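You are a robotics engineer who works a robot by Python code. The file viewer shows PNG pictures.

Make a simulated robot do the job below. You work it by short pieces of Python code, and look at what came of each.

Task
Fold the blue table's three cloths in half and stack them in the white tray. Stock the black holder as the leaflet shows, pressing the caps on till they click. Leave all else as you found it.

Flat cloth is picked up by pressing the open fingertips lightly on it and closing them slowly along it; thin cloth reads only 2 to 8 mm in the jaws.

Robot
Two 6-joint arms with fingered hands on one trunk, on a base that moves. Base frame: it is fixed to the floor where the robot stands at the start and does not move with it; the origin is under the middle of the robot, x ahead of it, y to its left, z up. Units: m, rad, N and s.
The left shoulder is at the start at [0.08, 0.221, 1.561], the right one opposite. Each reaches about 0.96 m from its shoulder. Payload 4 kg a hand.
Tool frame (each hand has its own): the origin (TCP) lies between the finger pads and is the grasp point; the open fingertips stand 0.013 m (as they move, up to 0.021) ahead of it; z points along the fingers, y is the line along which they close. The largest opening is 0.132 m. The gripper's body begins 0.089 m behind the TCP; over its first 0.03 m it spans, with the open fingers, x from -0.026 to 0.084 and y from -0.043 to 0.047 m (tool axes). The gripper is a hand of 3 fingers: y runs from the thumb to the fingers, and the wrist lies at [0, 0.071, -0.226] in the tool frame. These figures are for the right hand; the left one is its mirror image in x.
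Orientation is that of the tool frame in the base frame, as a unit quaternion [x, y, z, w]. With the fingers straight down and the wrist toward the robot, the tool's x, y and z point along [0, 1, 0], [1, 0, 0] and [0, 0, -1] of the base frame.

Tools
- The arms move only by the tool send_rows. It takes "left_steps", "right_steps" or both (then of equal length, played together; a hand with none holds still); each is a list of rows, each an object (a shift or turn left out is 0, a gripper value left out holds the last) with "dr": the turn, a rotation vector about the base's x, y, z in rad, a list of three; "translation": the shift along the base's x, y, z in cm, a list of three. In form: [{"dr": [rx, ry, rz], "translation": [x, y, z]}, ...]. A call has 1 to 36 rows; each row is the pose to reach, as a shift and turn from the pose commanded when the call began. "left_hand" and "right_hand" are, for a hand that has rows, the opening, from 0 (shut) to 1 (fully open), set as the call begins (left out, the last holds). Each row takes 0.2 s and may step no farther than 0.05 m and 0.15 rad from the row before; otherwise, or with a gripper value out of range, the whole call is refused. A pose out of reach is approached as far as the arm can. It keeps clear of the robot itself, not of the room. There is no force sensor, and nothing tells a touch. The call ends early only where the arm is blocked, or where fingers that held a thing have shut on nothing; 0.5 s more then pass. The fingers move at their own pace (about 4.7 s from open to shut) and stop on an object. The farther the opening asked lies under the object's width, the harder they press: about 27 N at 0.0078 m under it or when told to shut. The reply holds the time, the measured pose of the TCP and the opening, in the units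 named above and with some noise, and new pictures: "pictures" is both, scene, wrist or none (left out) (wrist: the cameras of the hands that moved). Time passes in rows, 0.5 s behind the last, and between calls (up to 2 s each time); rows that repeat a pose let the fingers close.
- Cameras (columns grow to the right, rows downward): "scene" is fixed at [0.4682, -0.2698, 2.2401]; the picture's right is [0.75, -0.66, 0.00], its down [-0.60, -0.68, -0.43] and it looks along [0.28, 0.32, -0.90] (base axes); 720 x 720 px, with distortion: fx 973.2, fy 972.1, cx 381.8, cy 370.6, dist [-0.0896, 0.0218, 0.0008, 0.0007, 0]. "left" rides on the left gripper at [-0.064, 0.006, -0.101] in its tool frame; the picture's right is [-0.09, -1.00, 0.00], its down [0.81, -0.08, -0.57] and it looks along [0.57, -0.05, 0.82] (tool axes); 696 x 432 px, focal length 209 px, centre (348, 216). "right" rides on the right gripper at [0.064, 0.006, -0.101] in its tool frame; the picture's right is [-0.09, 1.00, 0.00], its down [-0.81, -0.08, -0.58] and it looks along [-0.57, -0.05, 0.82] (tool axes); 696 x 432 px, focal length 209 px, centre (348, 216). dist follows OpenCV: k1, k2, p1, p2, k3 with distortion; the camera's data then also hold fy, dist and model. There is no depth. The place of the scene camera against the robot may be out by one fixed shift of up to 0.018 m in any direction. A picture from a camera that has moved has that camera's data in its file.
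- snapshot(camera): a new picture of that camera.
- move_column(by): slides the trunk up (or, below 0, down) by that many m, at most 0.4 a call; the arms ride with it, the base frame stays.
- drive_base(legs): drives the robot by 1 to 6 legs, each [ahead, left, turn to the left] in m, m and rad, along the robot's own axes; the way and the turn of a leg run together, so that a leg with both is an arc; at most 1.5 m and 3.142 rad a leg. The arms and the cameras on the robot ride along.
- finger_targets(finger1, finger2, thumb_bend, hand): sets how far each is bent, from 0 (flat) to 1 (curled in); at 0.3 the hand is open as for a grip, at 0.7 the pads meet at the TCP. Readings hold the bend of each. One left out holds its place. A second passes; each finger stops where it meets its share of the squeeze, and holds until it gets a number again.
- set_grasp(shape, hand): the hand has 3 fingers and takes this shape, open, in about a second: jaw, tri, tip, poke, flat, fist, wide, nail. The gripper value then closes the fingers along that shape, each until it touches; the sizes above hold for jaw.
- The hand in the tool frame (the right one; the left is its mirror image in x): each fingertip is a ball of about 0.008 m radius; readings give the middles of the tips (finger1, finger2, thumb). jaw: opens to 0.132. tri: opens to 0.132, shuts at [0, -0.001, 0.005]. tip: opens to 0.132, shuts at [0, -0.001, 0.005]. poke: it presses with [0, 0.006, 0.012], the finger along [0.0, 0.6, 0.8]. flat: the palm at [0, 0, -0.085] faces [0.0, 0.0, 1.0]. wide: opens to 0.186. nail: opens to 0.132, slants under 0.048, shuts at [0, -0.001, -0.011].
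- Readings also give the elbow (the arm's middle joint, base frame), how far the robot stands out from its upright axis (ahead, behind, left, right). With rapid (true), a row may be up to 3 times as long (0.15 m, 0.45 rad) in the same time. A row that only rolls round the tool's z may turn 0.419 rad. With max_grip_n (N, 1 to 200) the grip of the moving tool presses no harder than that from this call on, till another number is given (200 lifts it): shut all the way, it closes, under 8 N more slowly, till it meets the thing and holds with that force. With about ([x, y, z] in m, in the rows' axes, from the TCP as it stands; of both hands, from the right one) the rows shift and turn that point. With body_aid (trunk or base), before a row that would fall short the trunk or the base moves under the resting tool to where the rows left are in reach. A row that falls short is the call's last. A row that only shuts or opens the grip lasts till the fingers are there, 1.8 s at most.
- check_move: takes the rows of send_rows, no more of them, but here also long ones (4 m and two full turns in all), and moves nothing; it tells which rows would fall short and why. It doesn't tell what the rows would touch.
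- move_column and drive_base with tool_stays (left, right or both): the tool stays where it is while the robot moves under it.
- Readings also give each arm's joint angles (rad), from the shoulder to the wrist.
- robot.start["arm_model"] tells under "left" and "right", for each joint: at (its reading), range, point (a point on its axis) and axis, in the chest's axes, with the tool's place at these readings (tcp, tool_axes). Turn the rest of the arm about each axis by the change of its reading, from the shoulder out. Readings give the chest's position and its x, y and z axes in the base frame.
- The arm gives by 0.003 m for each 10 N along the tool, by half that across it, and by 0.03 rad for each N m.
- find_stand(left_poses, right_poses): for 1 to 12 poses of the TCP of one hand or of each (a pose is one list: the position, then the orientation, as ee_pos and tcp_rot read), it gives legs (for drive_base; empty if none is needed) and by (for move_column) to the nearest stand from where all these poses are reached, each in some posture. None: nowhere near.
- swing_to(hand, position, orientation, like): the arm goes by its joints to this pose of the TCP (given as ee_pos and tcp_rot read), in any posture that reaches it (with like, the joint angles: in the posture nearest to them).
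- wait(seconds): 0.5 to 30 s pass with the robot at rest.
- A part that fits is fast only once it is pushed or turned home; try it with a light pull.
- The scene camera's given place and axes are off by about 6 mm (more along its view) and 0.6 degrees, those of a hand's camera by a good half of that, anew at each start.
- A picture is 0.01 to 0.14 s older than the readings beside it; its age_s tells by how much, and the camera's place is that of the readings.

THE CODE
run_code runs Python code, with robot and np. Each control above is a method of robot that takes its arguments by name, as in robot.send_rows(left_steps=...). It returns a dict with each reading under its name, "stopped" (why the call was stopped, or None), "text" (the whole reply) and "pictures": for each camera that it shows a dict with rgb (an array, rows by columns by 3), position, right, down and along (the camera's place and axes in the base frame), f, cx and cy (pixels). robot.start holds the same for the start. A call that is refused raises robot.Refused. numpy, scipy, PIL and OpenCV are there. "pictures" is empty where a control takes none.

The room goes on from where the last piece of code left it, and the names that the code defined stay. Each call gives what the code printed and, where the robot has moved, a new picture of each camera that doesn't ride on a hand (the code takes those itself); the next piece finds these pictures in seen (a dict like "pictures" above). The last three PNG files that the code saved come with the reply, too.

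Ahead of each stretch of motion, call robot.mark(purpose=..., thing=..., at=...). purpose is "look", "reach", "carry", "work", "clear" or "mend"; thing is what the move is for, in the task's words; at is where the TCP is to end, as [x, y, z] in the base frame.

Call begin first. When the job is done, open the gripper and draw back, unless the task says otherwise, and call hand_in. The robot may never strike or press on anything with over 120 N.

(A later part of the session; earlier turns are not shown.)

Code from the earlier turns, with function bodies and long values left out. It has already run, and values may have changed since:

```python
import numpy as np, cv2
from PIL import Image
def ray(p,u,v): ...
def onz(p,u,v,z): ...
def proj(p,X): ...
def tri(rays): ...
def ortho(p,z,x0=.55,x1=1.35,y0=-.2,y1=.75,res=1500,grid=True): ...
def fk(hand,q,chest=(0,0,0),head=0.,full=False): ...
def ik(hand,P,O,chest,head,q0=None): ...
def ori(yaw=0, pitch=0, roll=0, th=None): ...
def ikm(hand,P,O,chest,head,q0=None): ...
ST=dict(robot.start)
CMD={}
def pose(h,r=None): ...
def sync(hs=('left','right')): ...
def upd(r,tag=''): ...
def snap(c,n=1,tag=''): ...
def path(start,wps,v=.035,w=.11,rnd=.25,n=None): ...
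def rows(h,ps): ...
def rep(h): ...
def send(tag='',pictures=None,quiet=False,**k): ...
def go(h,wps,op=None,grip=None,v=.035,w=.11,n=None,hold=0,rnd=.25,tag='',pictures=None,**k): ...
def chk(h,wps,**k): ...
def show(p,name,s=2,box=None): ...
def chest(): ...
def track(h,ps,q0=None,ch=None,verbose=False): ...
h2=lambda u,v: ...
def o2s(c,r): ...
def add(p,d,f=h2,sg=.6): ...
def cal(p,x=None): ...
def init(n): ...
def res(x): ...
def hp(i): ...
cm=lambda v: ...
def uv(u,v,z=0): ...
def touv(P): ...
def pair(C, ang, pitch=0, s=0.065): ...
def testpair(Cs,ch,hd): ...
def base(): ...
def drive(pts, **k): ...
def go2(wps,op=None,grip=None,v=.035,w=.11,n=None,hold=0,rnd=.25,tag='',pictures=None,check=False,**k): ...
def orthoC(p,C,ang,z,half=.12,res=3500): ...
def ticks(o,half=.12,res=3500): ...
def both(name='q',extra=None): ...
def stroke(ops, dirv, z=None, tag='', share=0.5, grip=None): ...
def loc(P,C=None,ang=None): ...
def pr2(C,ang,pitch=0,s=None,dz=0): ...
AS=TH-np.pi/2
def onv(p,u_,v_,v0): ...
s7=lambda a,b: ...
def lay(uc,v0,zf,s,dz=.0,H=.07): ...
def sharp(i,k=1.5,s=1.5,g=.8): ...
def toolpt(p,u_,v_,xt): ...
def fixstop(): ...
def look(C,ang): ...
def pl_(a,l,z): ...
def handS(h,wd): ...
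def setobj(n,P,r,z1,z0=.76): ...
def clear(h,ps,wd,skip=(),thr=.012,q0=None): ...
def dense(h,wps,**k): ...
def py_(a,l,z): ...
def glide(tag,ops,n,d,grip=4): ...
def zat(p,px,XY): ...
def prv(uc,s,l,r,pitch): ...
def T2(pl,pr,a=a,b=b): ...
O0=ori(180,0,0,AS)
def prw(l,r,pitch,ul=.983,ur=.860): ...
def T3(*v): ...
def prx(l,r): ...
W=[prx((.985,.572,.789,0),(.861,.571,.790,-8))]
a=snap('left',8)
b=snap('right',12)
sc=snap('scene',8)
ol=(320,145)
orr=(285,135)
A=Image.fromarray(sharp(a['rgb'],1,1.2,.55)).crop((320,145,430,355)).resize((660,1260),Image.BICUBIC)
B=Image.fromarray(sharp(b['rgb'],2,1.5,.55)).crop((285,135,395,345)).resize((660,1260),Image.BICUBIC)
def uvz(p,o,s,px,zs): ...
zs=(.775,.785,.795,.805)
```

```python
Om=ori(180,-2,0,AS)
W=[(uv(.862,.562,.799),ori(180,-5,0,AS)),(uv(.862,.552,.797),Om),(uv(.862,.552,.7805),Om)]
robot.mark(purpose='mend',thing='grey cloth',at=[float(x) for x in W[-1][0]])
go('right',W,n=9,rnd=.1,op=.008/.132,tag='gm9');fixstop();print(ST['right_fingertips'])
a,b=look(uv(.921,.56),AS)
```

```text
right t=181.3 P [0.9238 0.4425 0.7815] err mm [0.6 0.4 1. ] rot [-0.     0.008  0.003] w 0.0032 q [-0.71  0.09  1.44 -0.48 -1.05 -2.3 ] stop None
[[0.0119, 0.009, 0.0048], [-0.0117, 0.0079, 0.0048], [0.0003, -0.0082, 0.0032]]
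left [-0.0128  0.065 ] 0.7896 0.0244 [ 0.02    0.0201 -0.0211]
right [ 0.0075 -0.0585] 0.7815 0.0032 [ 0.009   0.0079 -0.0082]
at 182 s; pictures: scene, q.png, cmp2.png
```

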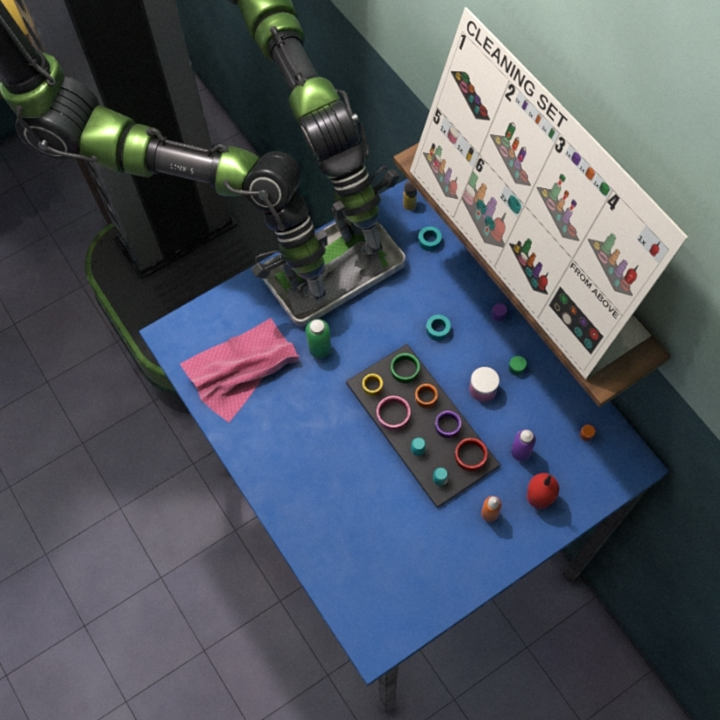

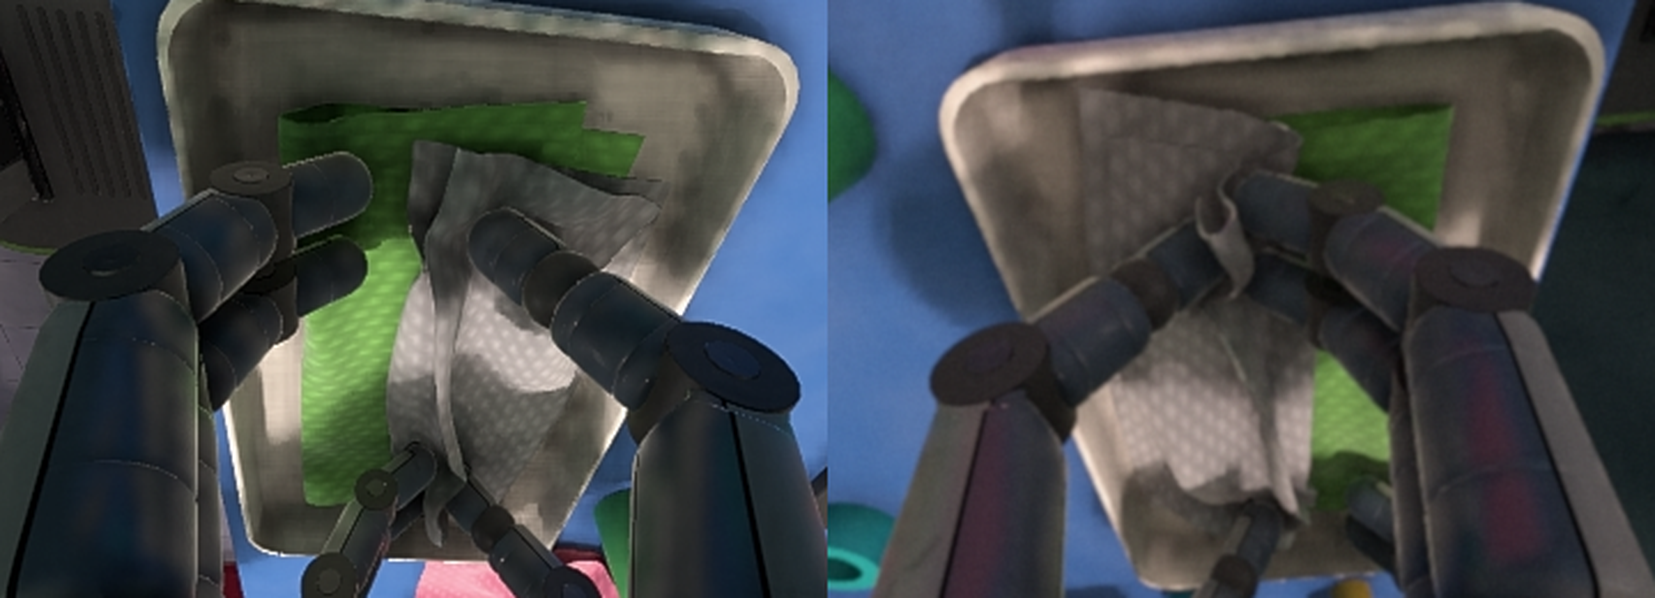

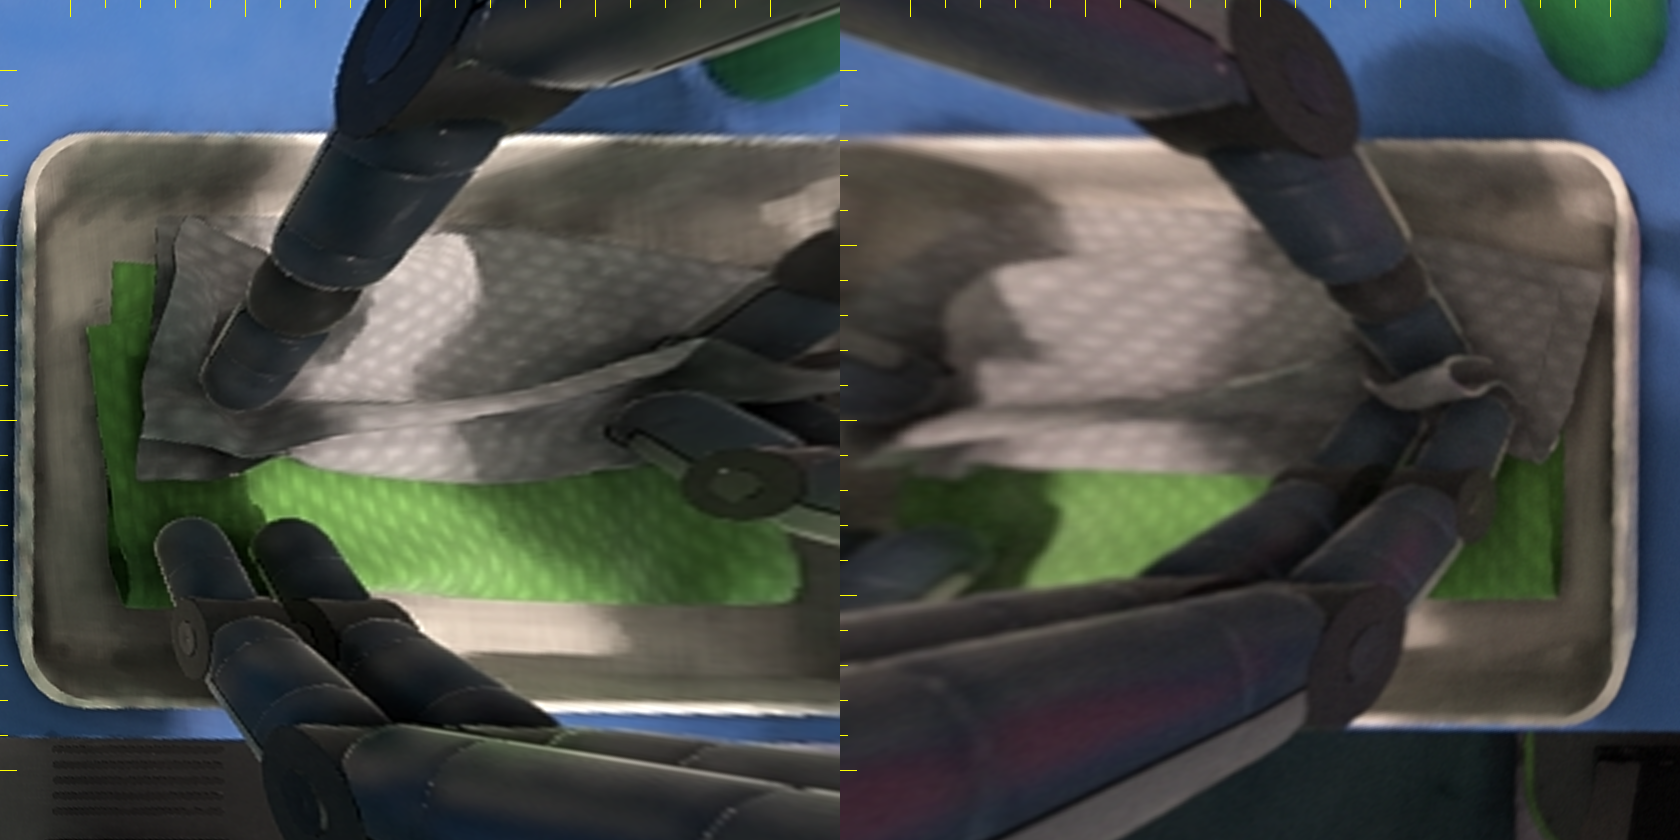

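```python
P0=CMD['right'][0].copy();P1=uv(.862,.571,.7803)
Om2=ori(180,-.5,0,AS)
ps=[(P0+(P1-P0)*min(1,(i+1)/6),Om2) for i in range(7)]
send('gm10',right=ps,right_hand=.040/.132);fixstop();print(ST['right_fingertips'])
a,b=look(uv(.921,.56),AS)
```

```text
right t=183.2 P [0.9259 0.4613 0.7811] err mm [0.4 0.4 0.8] rot [0.001 0.002 0.003] w 0.0404 q [-0.74  0.04  1.5  -0.52 -1.05 -2.25] stop None
[[0.0118, 0.0283, 0.0053], [-0.0121, 0.0279, 0.005], [-0.0001, -0.0291, 0.0036]]
left [-0.0128  0.065 ] 0.7896 0.0244 [ 0.02    0.0201 -0.0211]
right [-0.0114 -0.0587] 0.7811 0.0404 [ 0.0283  0.0279 -0.0291]
at 183 s; pictures: scene, q.png, cmp2.png
```

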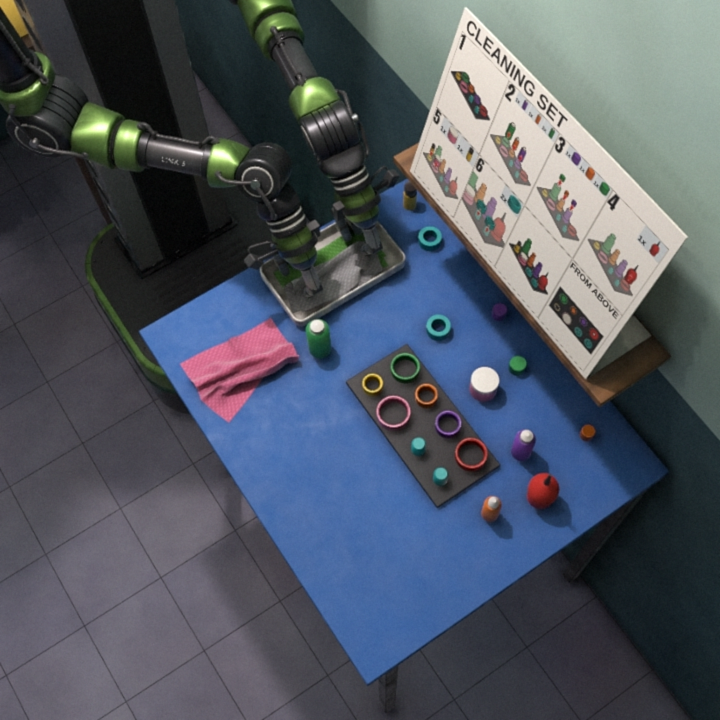

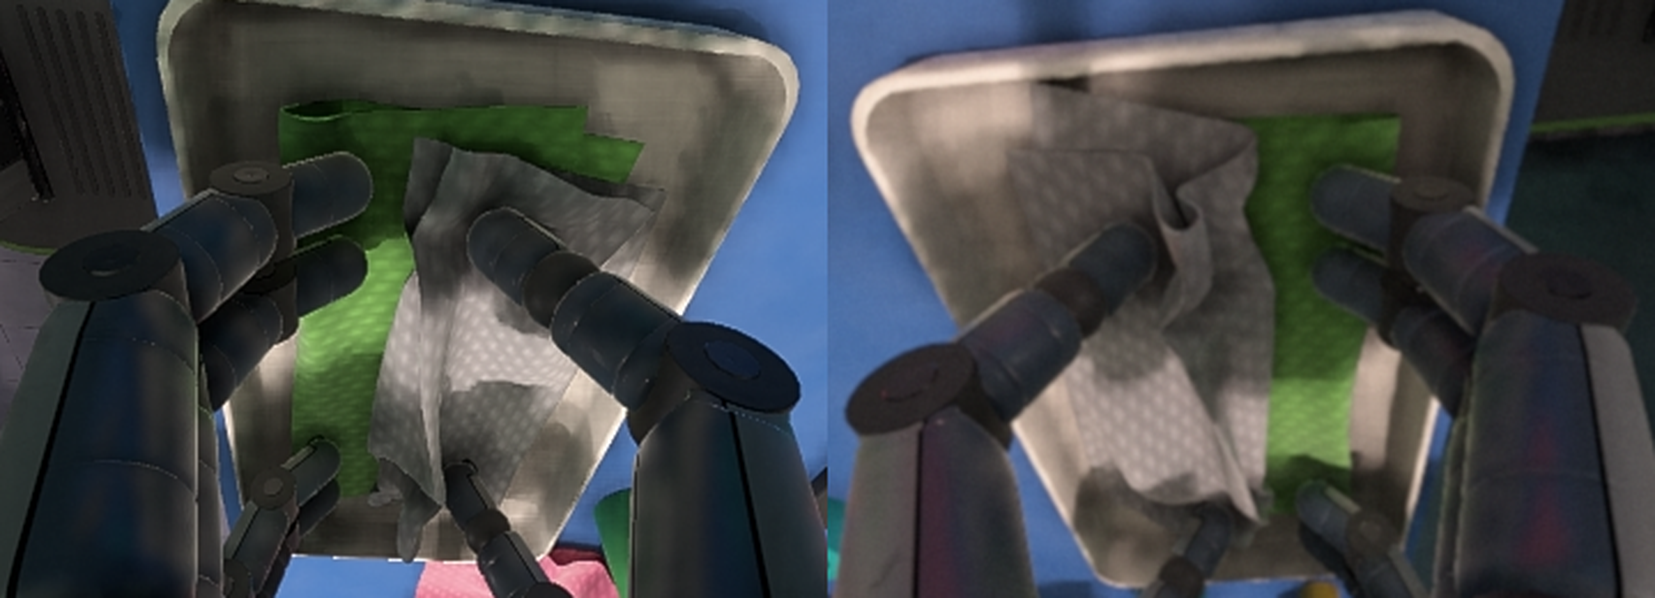

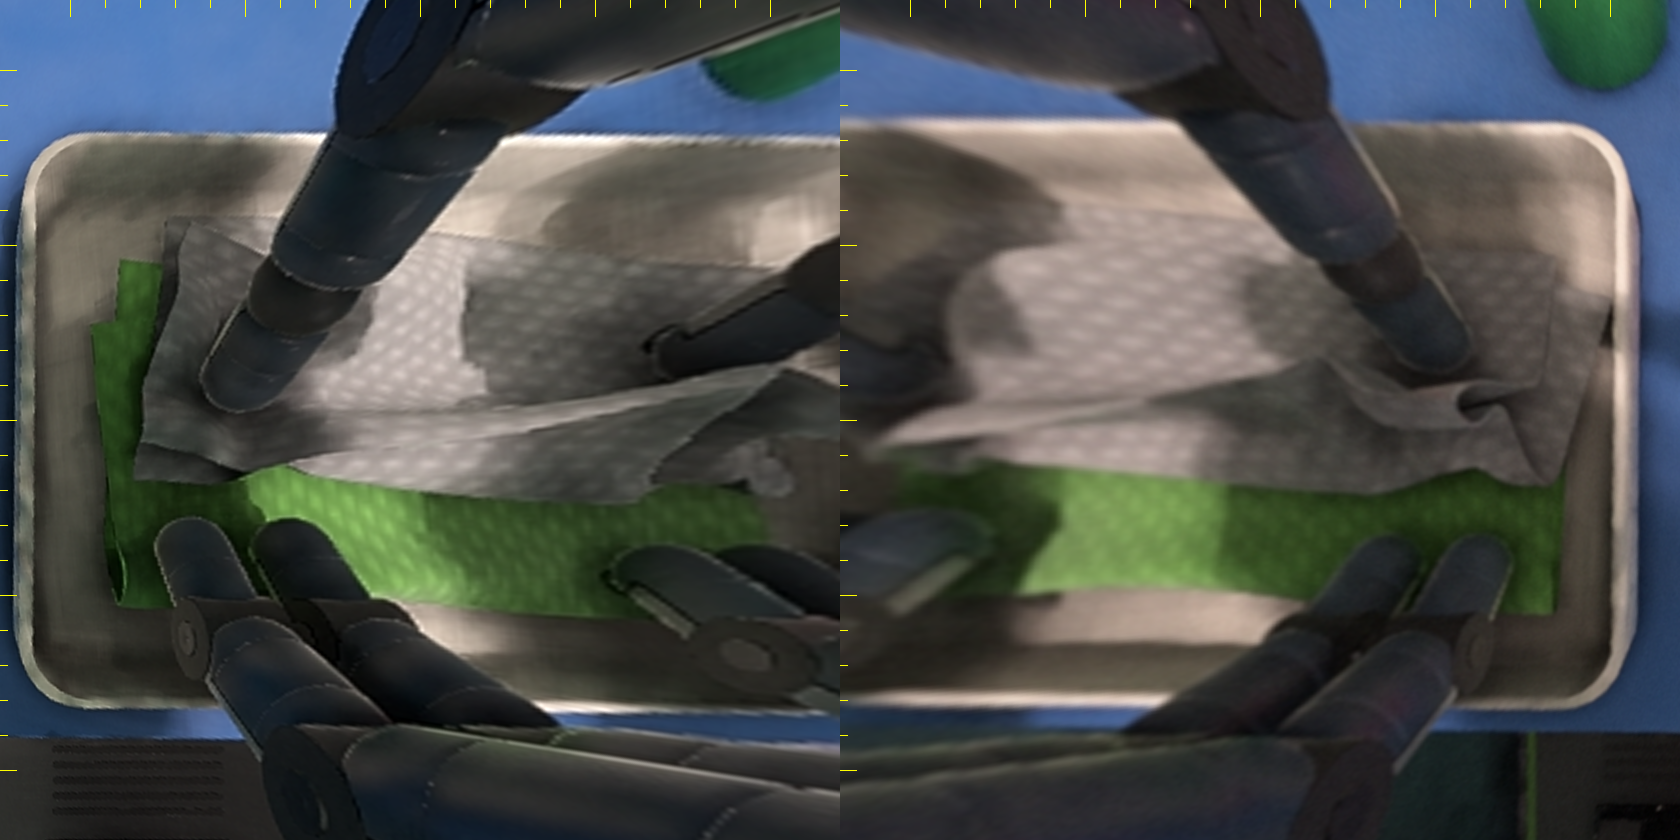

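```python
oq=(170,100)
print('R crest',T3((a,oq,2.3,(408,560)),(b,oq,2.3,(1183-828,228))))
print('R kink',T3((a,oq,2.3,(444,506)),(b,oq,2.3,(1160-828,332))))
print('L crest end',T3((a,oq,2.3,(452,150)),(b,oq,2.3,(1262-828,522))))
print('R top corner',touv(onz(cal(b),170+(1008-828)/2.3,100+152/2.3,.775)),'R bottom corner',touv(onz(cal(b),170+(1035-828)/2.3,100+86/2.3,.768)))
sc=snap('scene',8)
for px in[(440,195),(418,235),(420,300),(420,380)]: print('L',px,uvz(a,oq,2.3,px,zs))
for px in[(1240-828,480),(1215-828,430),(1190-828,380)]: print('R',px,uvz(b,oq,2.3,px,zs))
show(sharp(sc['rgb'],1,1.2,.6),'s',8,(270,215,415,335))
```

```text
R crest (array([0.843 , 0.5632]), np.float64(0.7999), array([0.0014, 0.0014]))
R kink (array([0.8746, 0.5523]), np.float64(0.7948), array([0.0017, 0.0017]))
L crest end (array([1.0053, 0.5686]), np.float64(0.7762), array([0.0004, 0.0004]))
R top corner [0.8332 0.5198] R bottom corner [0.8206 0.5281]
L (440, 195) [[0.992, 0.569], [0.997, 0.571], [1.002, 0.572], [1.007, 0.573]]
L (418, 235) [[0.979, 0.574], [0.985, 0.575], [0.991, 0.576], [0.997, 0.576]]
L (420, 300) [[0.956, 0.571], [0.964, 0.572], [0.972, 0.573], [0.98, 0.574]]
L (420, 380) [[0.921, 0.567], [0.932, 0.569], [0.943, 0.57], [0.954, 0.571]]
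R (412, 480) [[0.974, 0.562], [0.958, 0.563], [0.941, 0.565], [0.925, 0.566]]
R (387, 430) [[0.942, 0.556], [0.928, 0.558], [0.915, 0.56], [0.901, 0.562]]
R (362, 380) [[0.915, 0.551], [0.904, 0.553], [0.893, 0.555], [0.882, 0.558]]
at 183 s; pictures: s.png
```

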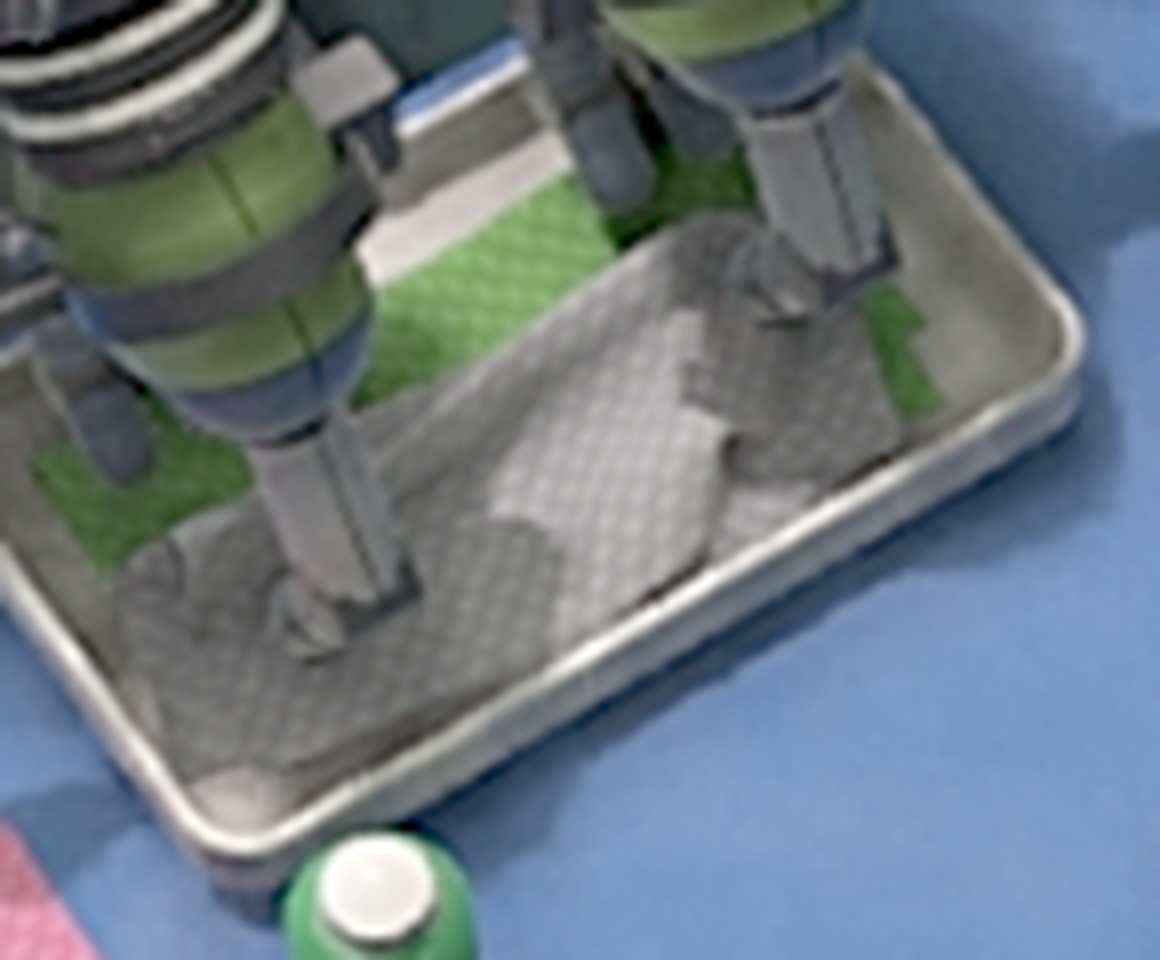

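```python
robot.mark(purpose='mend',thing='grey cloth',at=[float(x) for x in uv(.980,.571,.784)])
pl=path(CMD['left'],[(uv(.980,.572,.786),O0),(uv(.980,.571,.784),O0)],n=5,rnd=0);pl+=[pl[-1]]*6
prr=path(CMD['right'],[(uv(.861,.570,.789),O0),(uv(.860,.558,.789),O0)],n=8,rnd=0);prr+=[prr[-1]]*3
send('gm11',left=pl,right=prr,left_hand=0,right_hand=0,max_grip_n=7);fixstop()
a,b=look(uv(.921,.56),AS)
```

```text
left t=185.9 P [1.0437 0.447  0.7849] err mm [1.  0.6 0.9] rot [-0.002  0.     0.001] w 0.0 q [-0.2  -0.23  1.78 -0.17 -0.86 -2.88] stop None
right t=185.9 P [0.9223 0.449  0.7896] err mm [0.3 0.7 0.6] rot [0.    0.    0.003] w 0.0 q [-0.72  0.05  1.5  -0.51 -1.05 -2.28] stop None
left [-0.0117  0.06  ] 0.7849 0.0 [ 0.0031  0.0039 -0.0076]
right [ 0.0012 -0.0608] 0.7896 0.0 [ 0.0045  0.0034 -0.0069]
at 186 s; pictures: scene, q.png, cmp2.png
```

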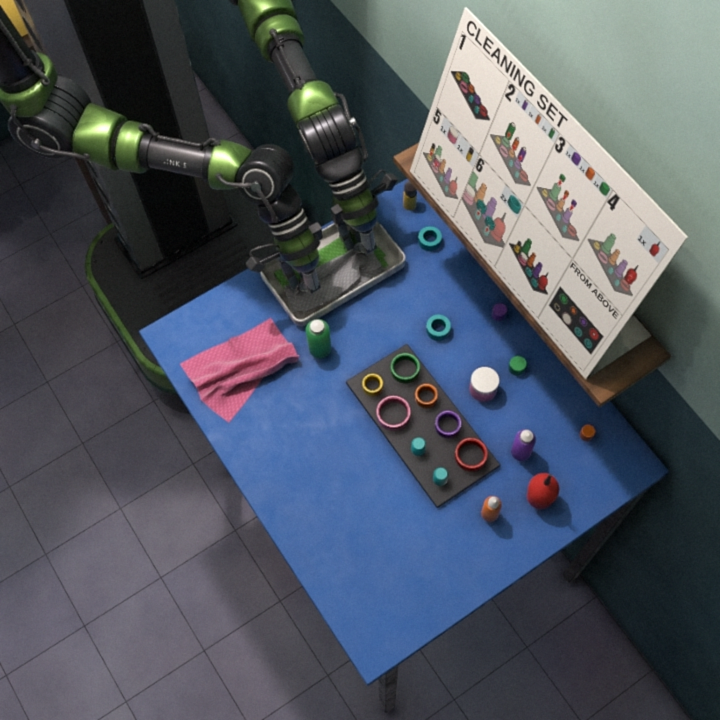

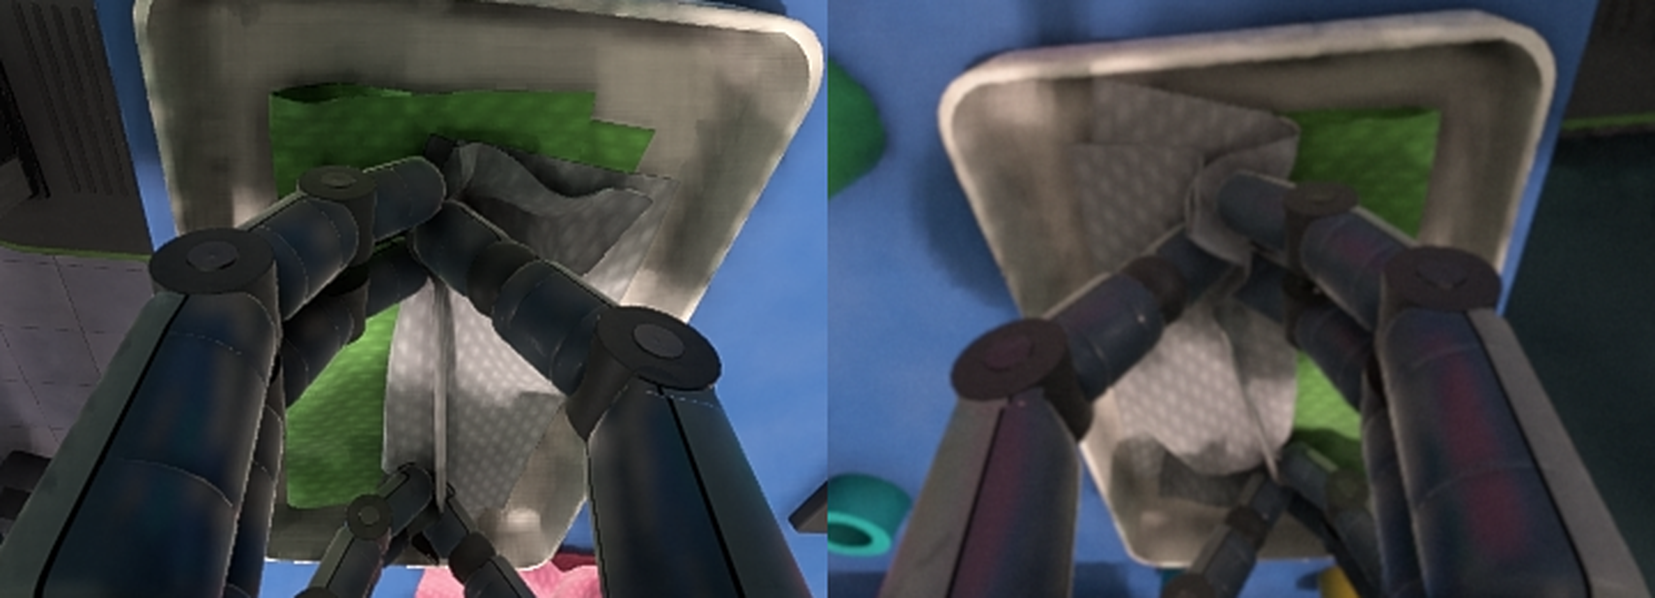

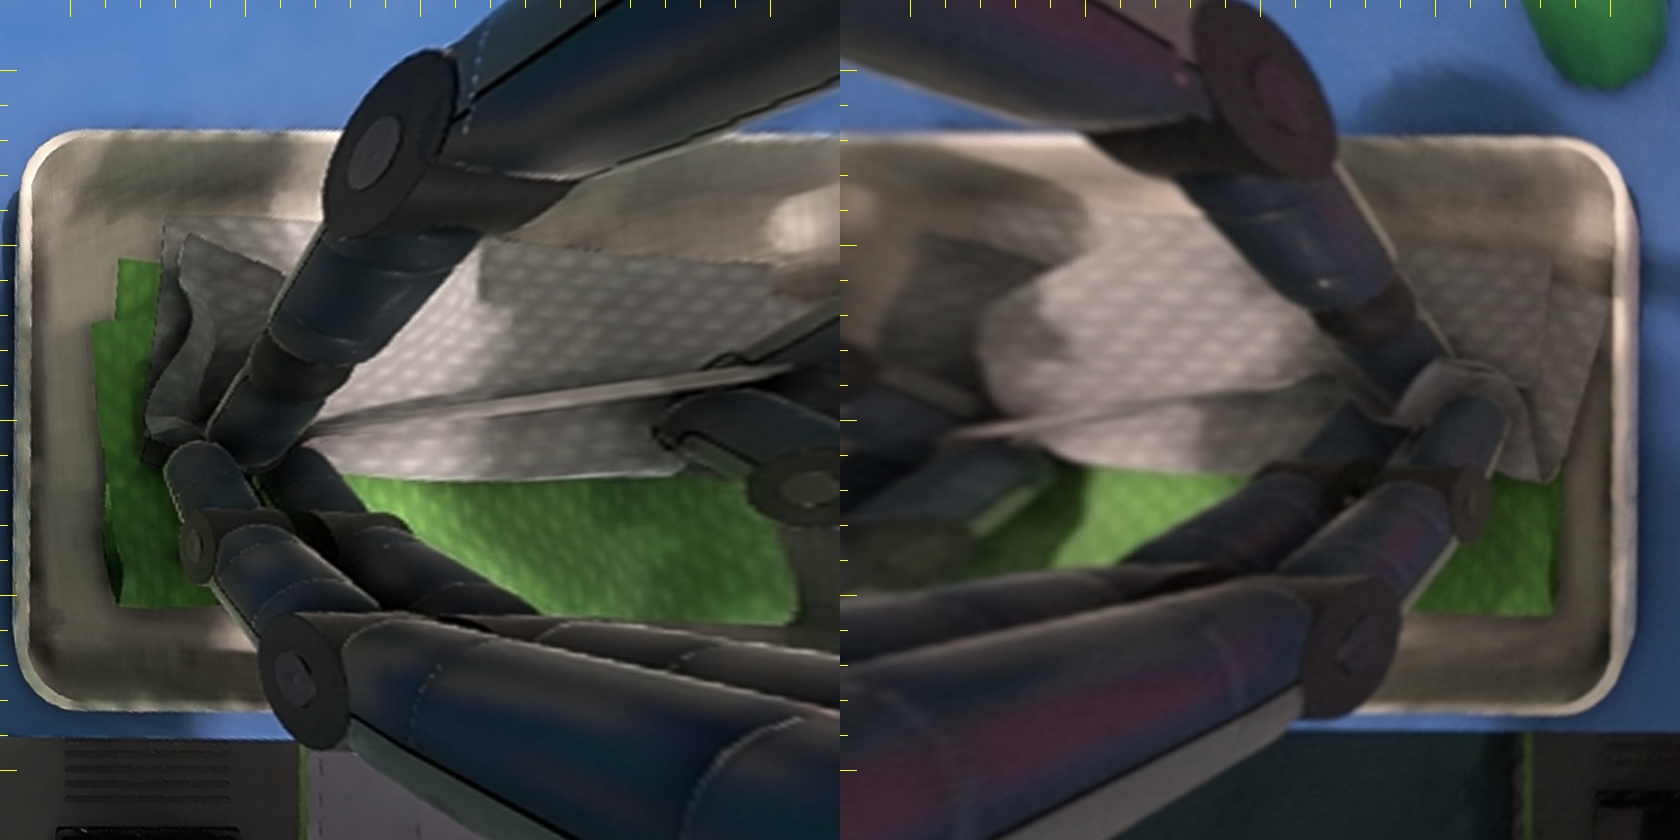

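```python
W=[prx((.982,.560,.825,10),(.861,.556,.827,10)),prx((.985,.552,.862,24),(.863,.552,.862,24)),prx((.987,.545,.876,30),(.865,.545,.876,30))]
ok=True
for h in('left','right'):
    o=clear(h,dense(h,[x[h] for x in W],rnd=.15),.005,thr=.03,skip=('tray','table'));ok&=all(v[0]>.007 for v in o.values())
    track(h,dense(h,[x[h] for x in W]))
if ok:
    robot.mark(purpose='mend',thing='grey cloth',at=[float(x) for x in W[-1]['left'][0]])
    go2(W,v=.015,w=.07,rnd=.15,check=True,tag='gm12');fixstop()
    a,b=both()
    sc=snap('scene',8);show(sharp(sc['rgb'],1,1.2,.6),'s',7,(255,195,415,335))
```

```text
left clearance {}
left n 41 max err 0.0000 min margin 0.12 last q [-0.23 -0.43  2.   -0.56 -0.41 -2.54] max dq 0.02
right clearance {}
right n 41 max err 0.0000 min margin 0.72 last q [-0.9  -0.1   1.73 -1.1  -0.97 -1.9 ] max dq 0.02
left t=188.5 P [1.047  0.4204 0.8763] err mm [0.6 0.6 0.3] rot [0.001 0.    0.001] w 0.0 q [-0.23 -0.44  2.01 -0.57 -0.41 -2.53] stop None
right t=188.5 P [0.9259 0.4352 0.8769] err mm [0.6 0.4 0.9] rot [-0.001  0.006 -0.001] w 0.0 q [-0.91 -0.1   1.74 -1.11 -0.99 -1.9 ] stop None
at 189 s; pictures: scene, l.png, r.png, s.png
```

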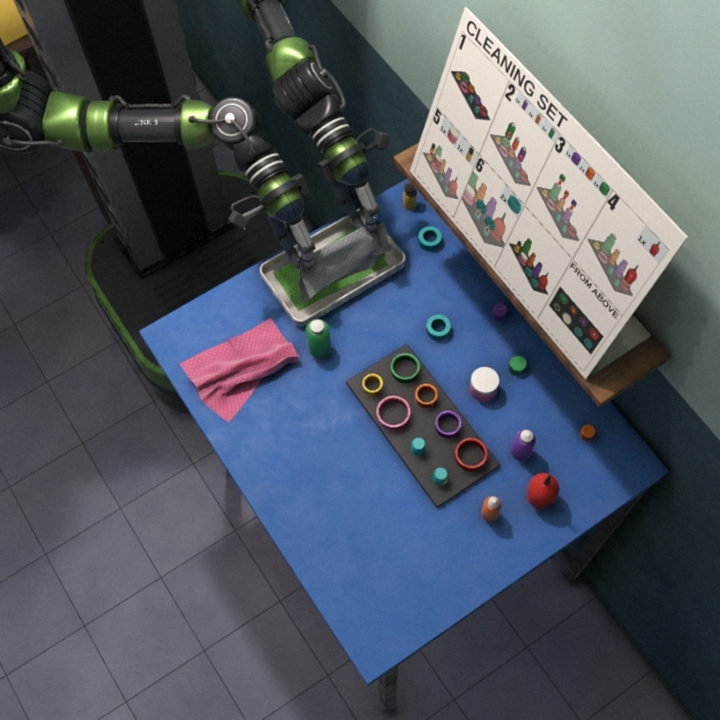

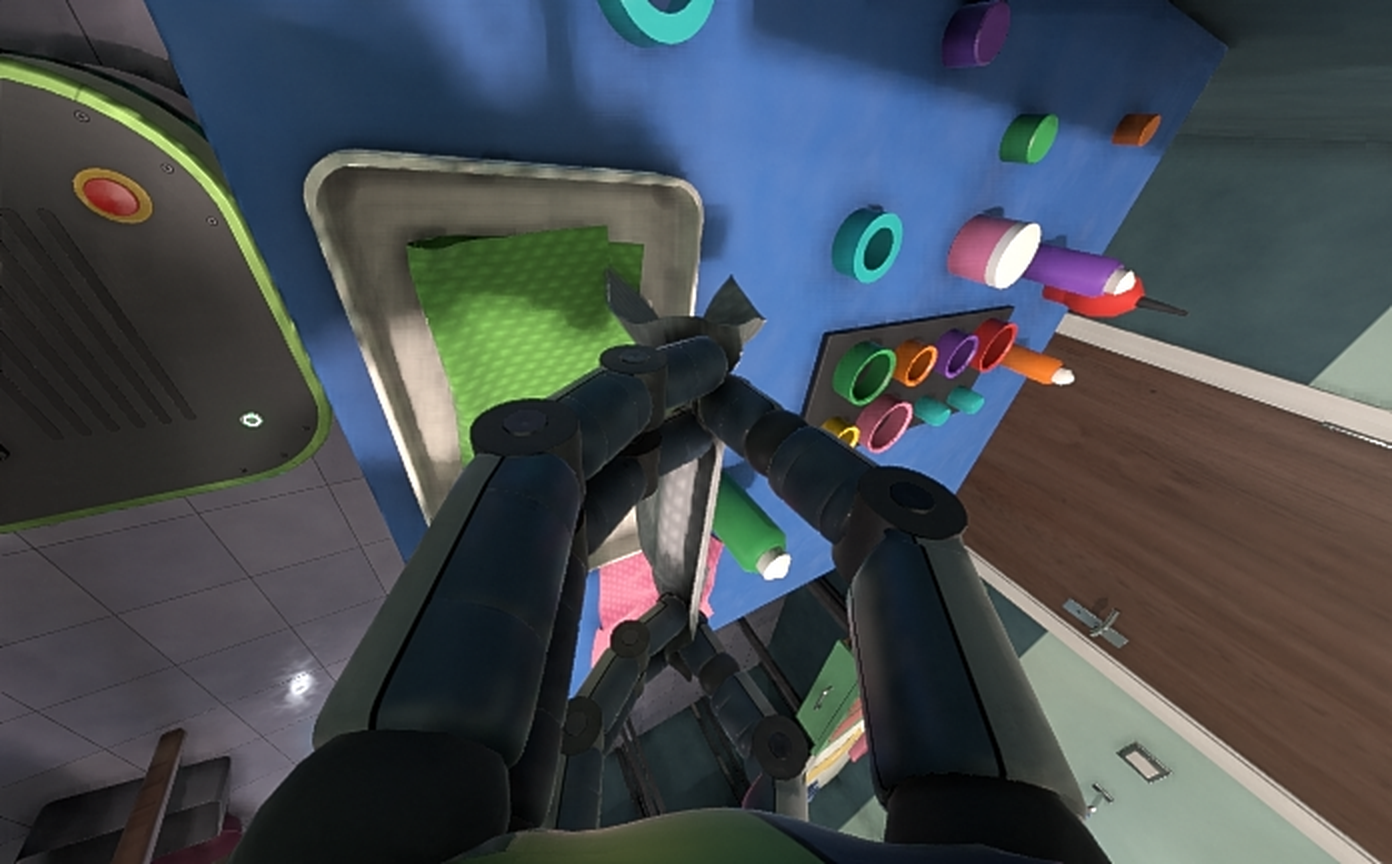

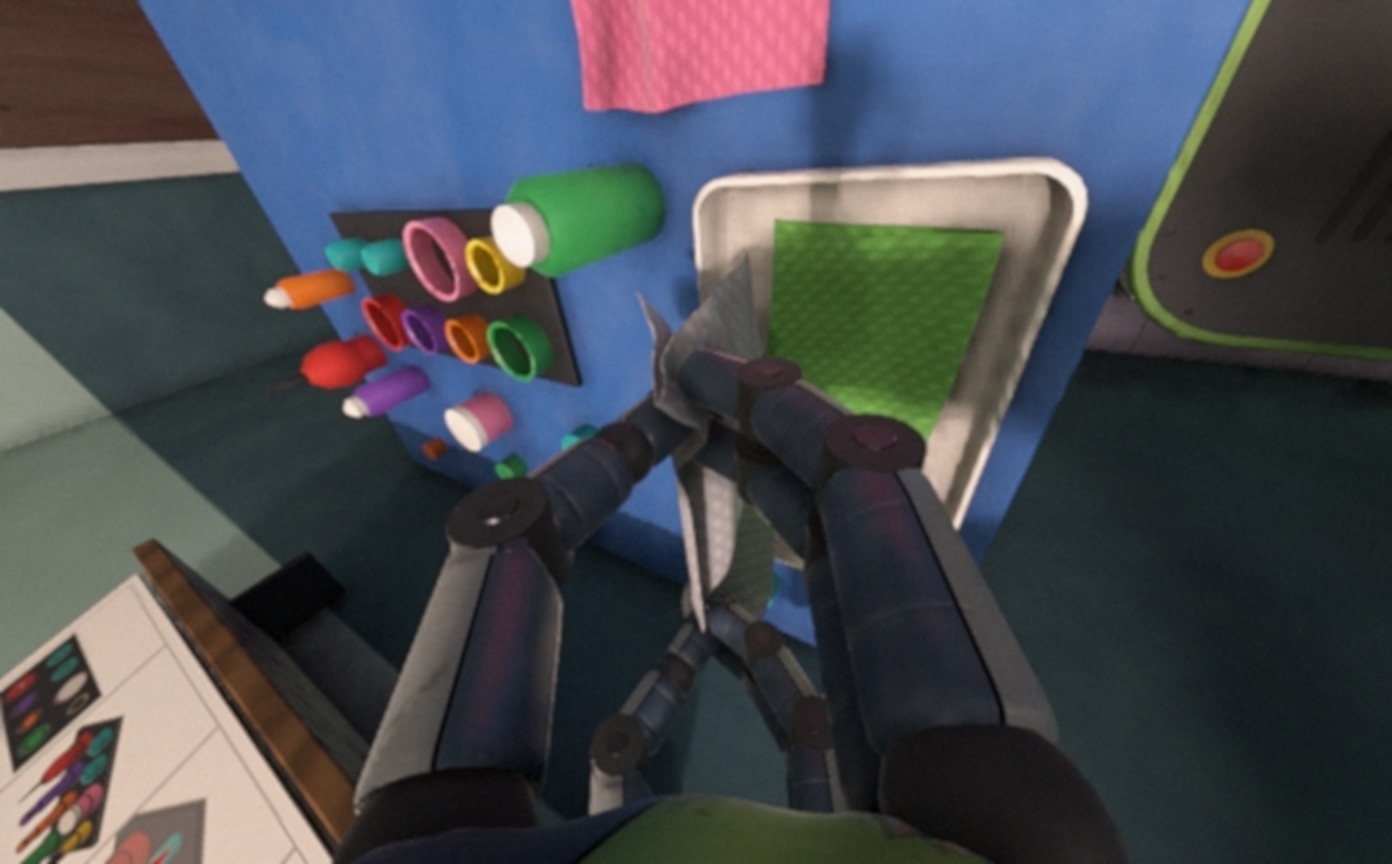

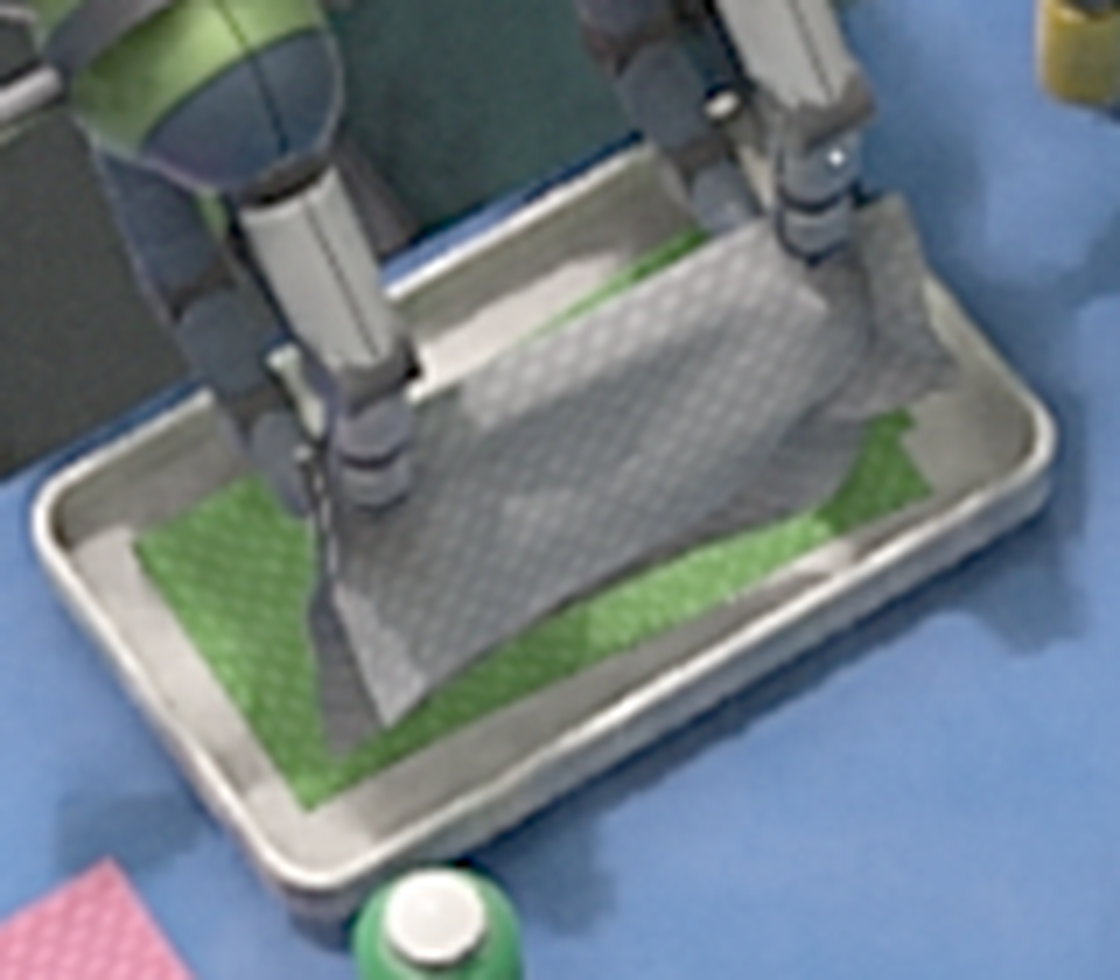

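```python
o0=(0,0);os_=(255,195)
res_={}
for n,p,px,ps,h in(('R far',b,(640,292),(393,722),'right'),('R near',b,(747,254),(333,755),'right'),('L far',a,(732,276),(955,375),'left'),('L near',a,(608,268),(868,425),'left')):
    r=T3((p,o0,2,px),(sc,os_,7,ps));P=pose(h)[0]
    print(n,r,'dv,dz from TCP',round(r[0][1]-touv(P)[1],3),round(r[1]-P[2],3),'len',round(np.hypot(r[0][1]-touv(P)[1],r[1]-P[2]),3))
print(T3((a,o0,2,(765,318)),(sc,os_,7,(900,200))))
```

```text
R far (array([0.8437, 0.4998]), np.float64(0.8366), array([0.0001, 0.0001])) dv,dz from TCP -0.046 -0.04 len 0.061
R near (array([0.8388, 0.5235]), np.float64(0.7907), array([0.0008, 0.0008])) dv,dz from TCP -0.022 -0.086 len 0.089
L far (array([1.0089, 0.5078]), np.float64(0.8264), array([0.0003, 0.0003])) dv,dz from TCP -0.038 -0.05 len 0.063
L near (array([1.0006, 0.5361]), np.float64(0.7724), array([0.0013, 0.0013])) dv,dz from TCP -0.01 -0.104 len 0.104
(array([1.0104, 0.5302]), np.float64(0.8736), array([0.0018, 0.0018]))
at 189 s; pictures: none, as the robot has not moved
```

```python
W1=[prx((.987,.517,.883,30),(.866,.530,.874,30))]
W2=[prx((.987,.517,.872,30),(.866,.530,.853,30)),prx((.987,.545,.862,30),(.866,.552,.842,30)),prx((.987,.575,.838,30),(.866,.575,.822,30)),prx((.987,.598,.805,28),(.865,.590,.799,28))]
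ok=True
for h in('left','right'):
    o=clear(h,dense(h,[x[h] for x in W1+W2],rnd=.05),.005,thr=.025,skip=('tray','table'));ok&=all(v[0]>.007 for v in o.values())
    track(h,dense(h,[x[h] for x in W1+W2],rnd=.05))
if ok:
    robot.mark(purpose='mend',thing='grey cloth',at=[float(x) for x in W2[-1]['left'][0]])
    ps={}
    for h in('left','right'):
        p1=path(CMD[h],[x[h] for x in W1],n=4);ps[h]=p1+[p1[-1]]+path(p1[-1],[x[h] for x in W2],v=.01,w=.06,rnd=.1,n=14)
    t=robot.check_move(left_steps=rows('left',ps['left']),right_steps=rows('right',ps['right']))['text'];print(t)
    if 'every row is in reach' in t:
        send('gm13',**ps);fixstop()
        a,b=look(uv(.921,.56),AS)
```

```text
left clearance {'shelf': (0.0156, 9, 42)}
left n 41 max err 0.0000 min margin 0.37 last q [-0.29 -0.51  1.85 -1.02 -0.32 -2.03] max dq 0.03
right clearance {}
right n 41 max err 0.0000 min margin 0.84 last q [-0.99 -0.13  1.55 -1.21 -0.98 -1.64] max dq 0.01
every row is in reach
left fingertips at the last pose, as now bent (base frame): [[1.066, 0.471, 0.799], [1.042, 0.474, 0.798], [1.053, 0.465, 0.804]]
right fingertips at the last pose, as now bent (base frame): [[0.92, 0.482, 0.793], [0.943, 0.479, 0.792], [0.93, 0.472, 0.799]]
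left t=193.2 P [1.0539 0.4737 0.8054] err mm [1.  1.3 0.4] rot [-0.001  0.001  0.001] w 0.0 q [-0.3  -0.52  1.86 -1.05 -0.32 -2.  ] stop None
right t=193.2 P [0.932  0.4804 0.8002] err mm [1.1 1.  1.2] rot [-0.003  0.005  0.   ] w 0.0 q [-1.01 -0.14  1.56 -1.22 -1.   -1.64] stop None
left [-0.0394  0.0668] 0.8054 0.0 [ 0.0031  0.0031 -0.0073]
right [-0.0311 -0.055 ] 0.8002 0.0 [ 0.0045  0.0042 -0.0069]
at 193 s; pictures: scene, q.png, cmp2.png
```

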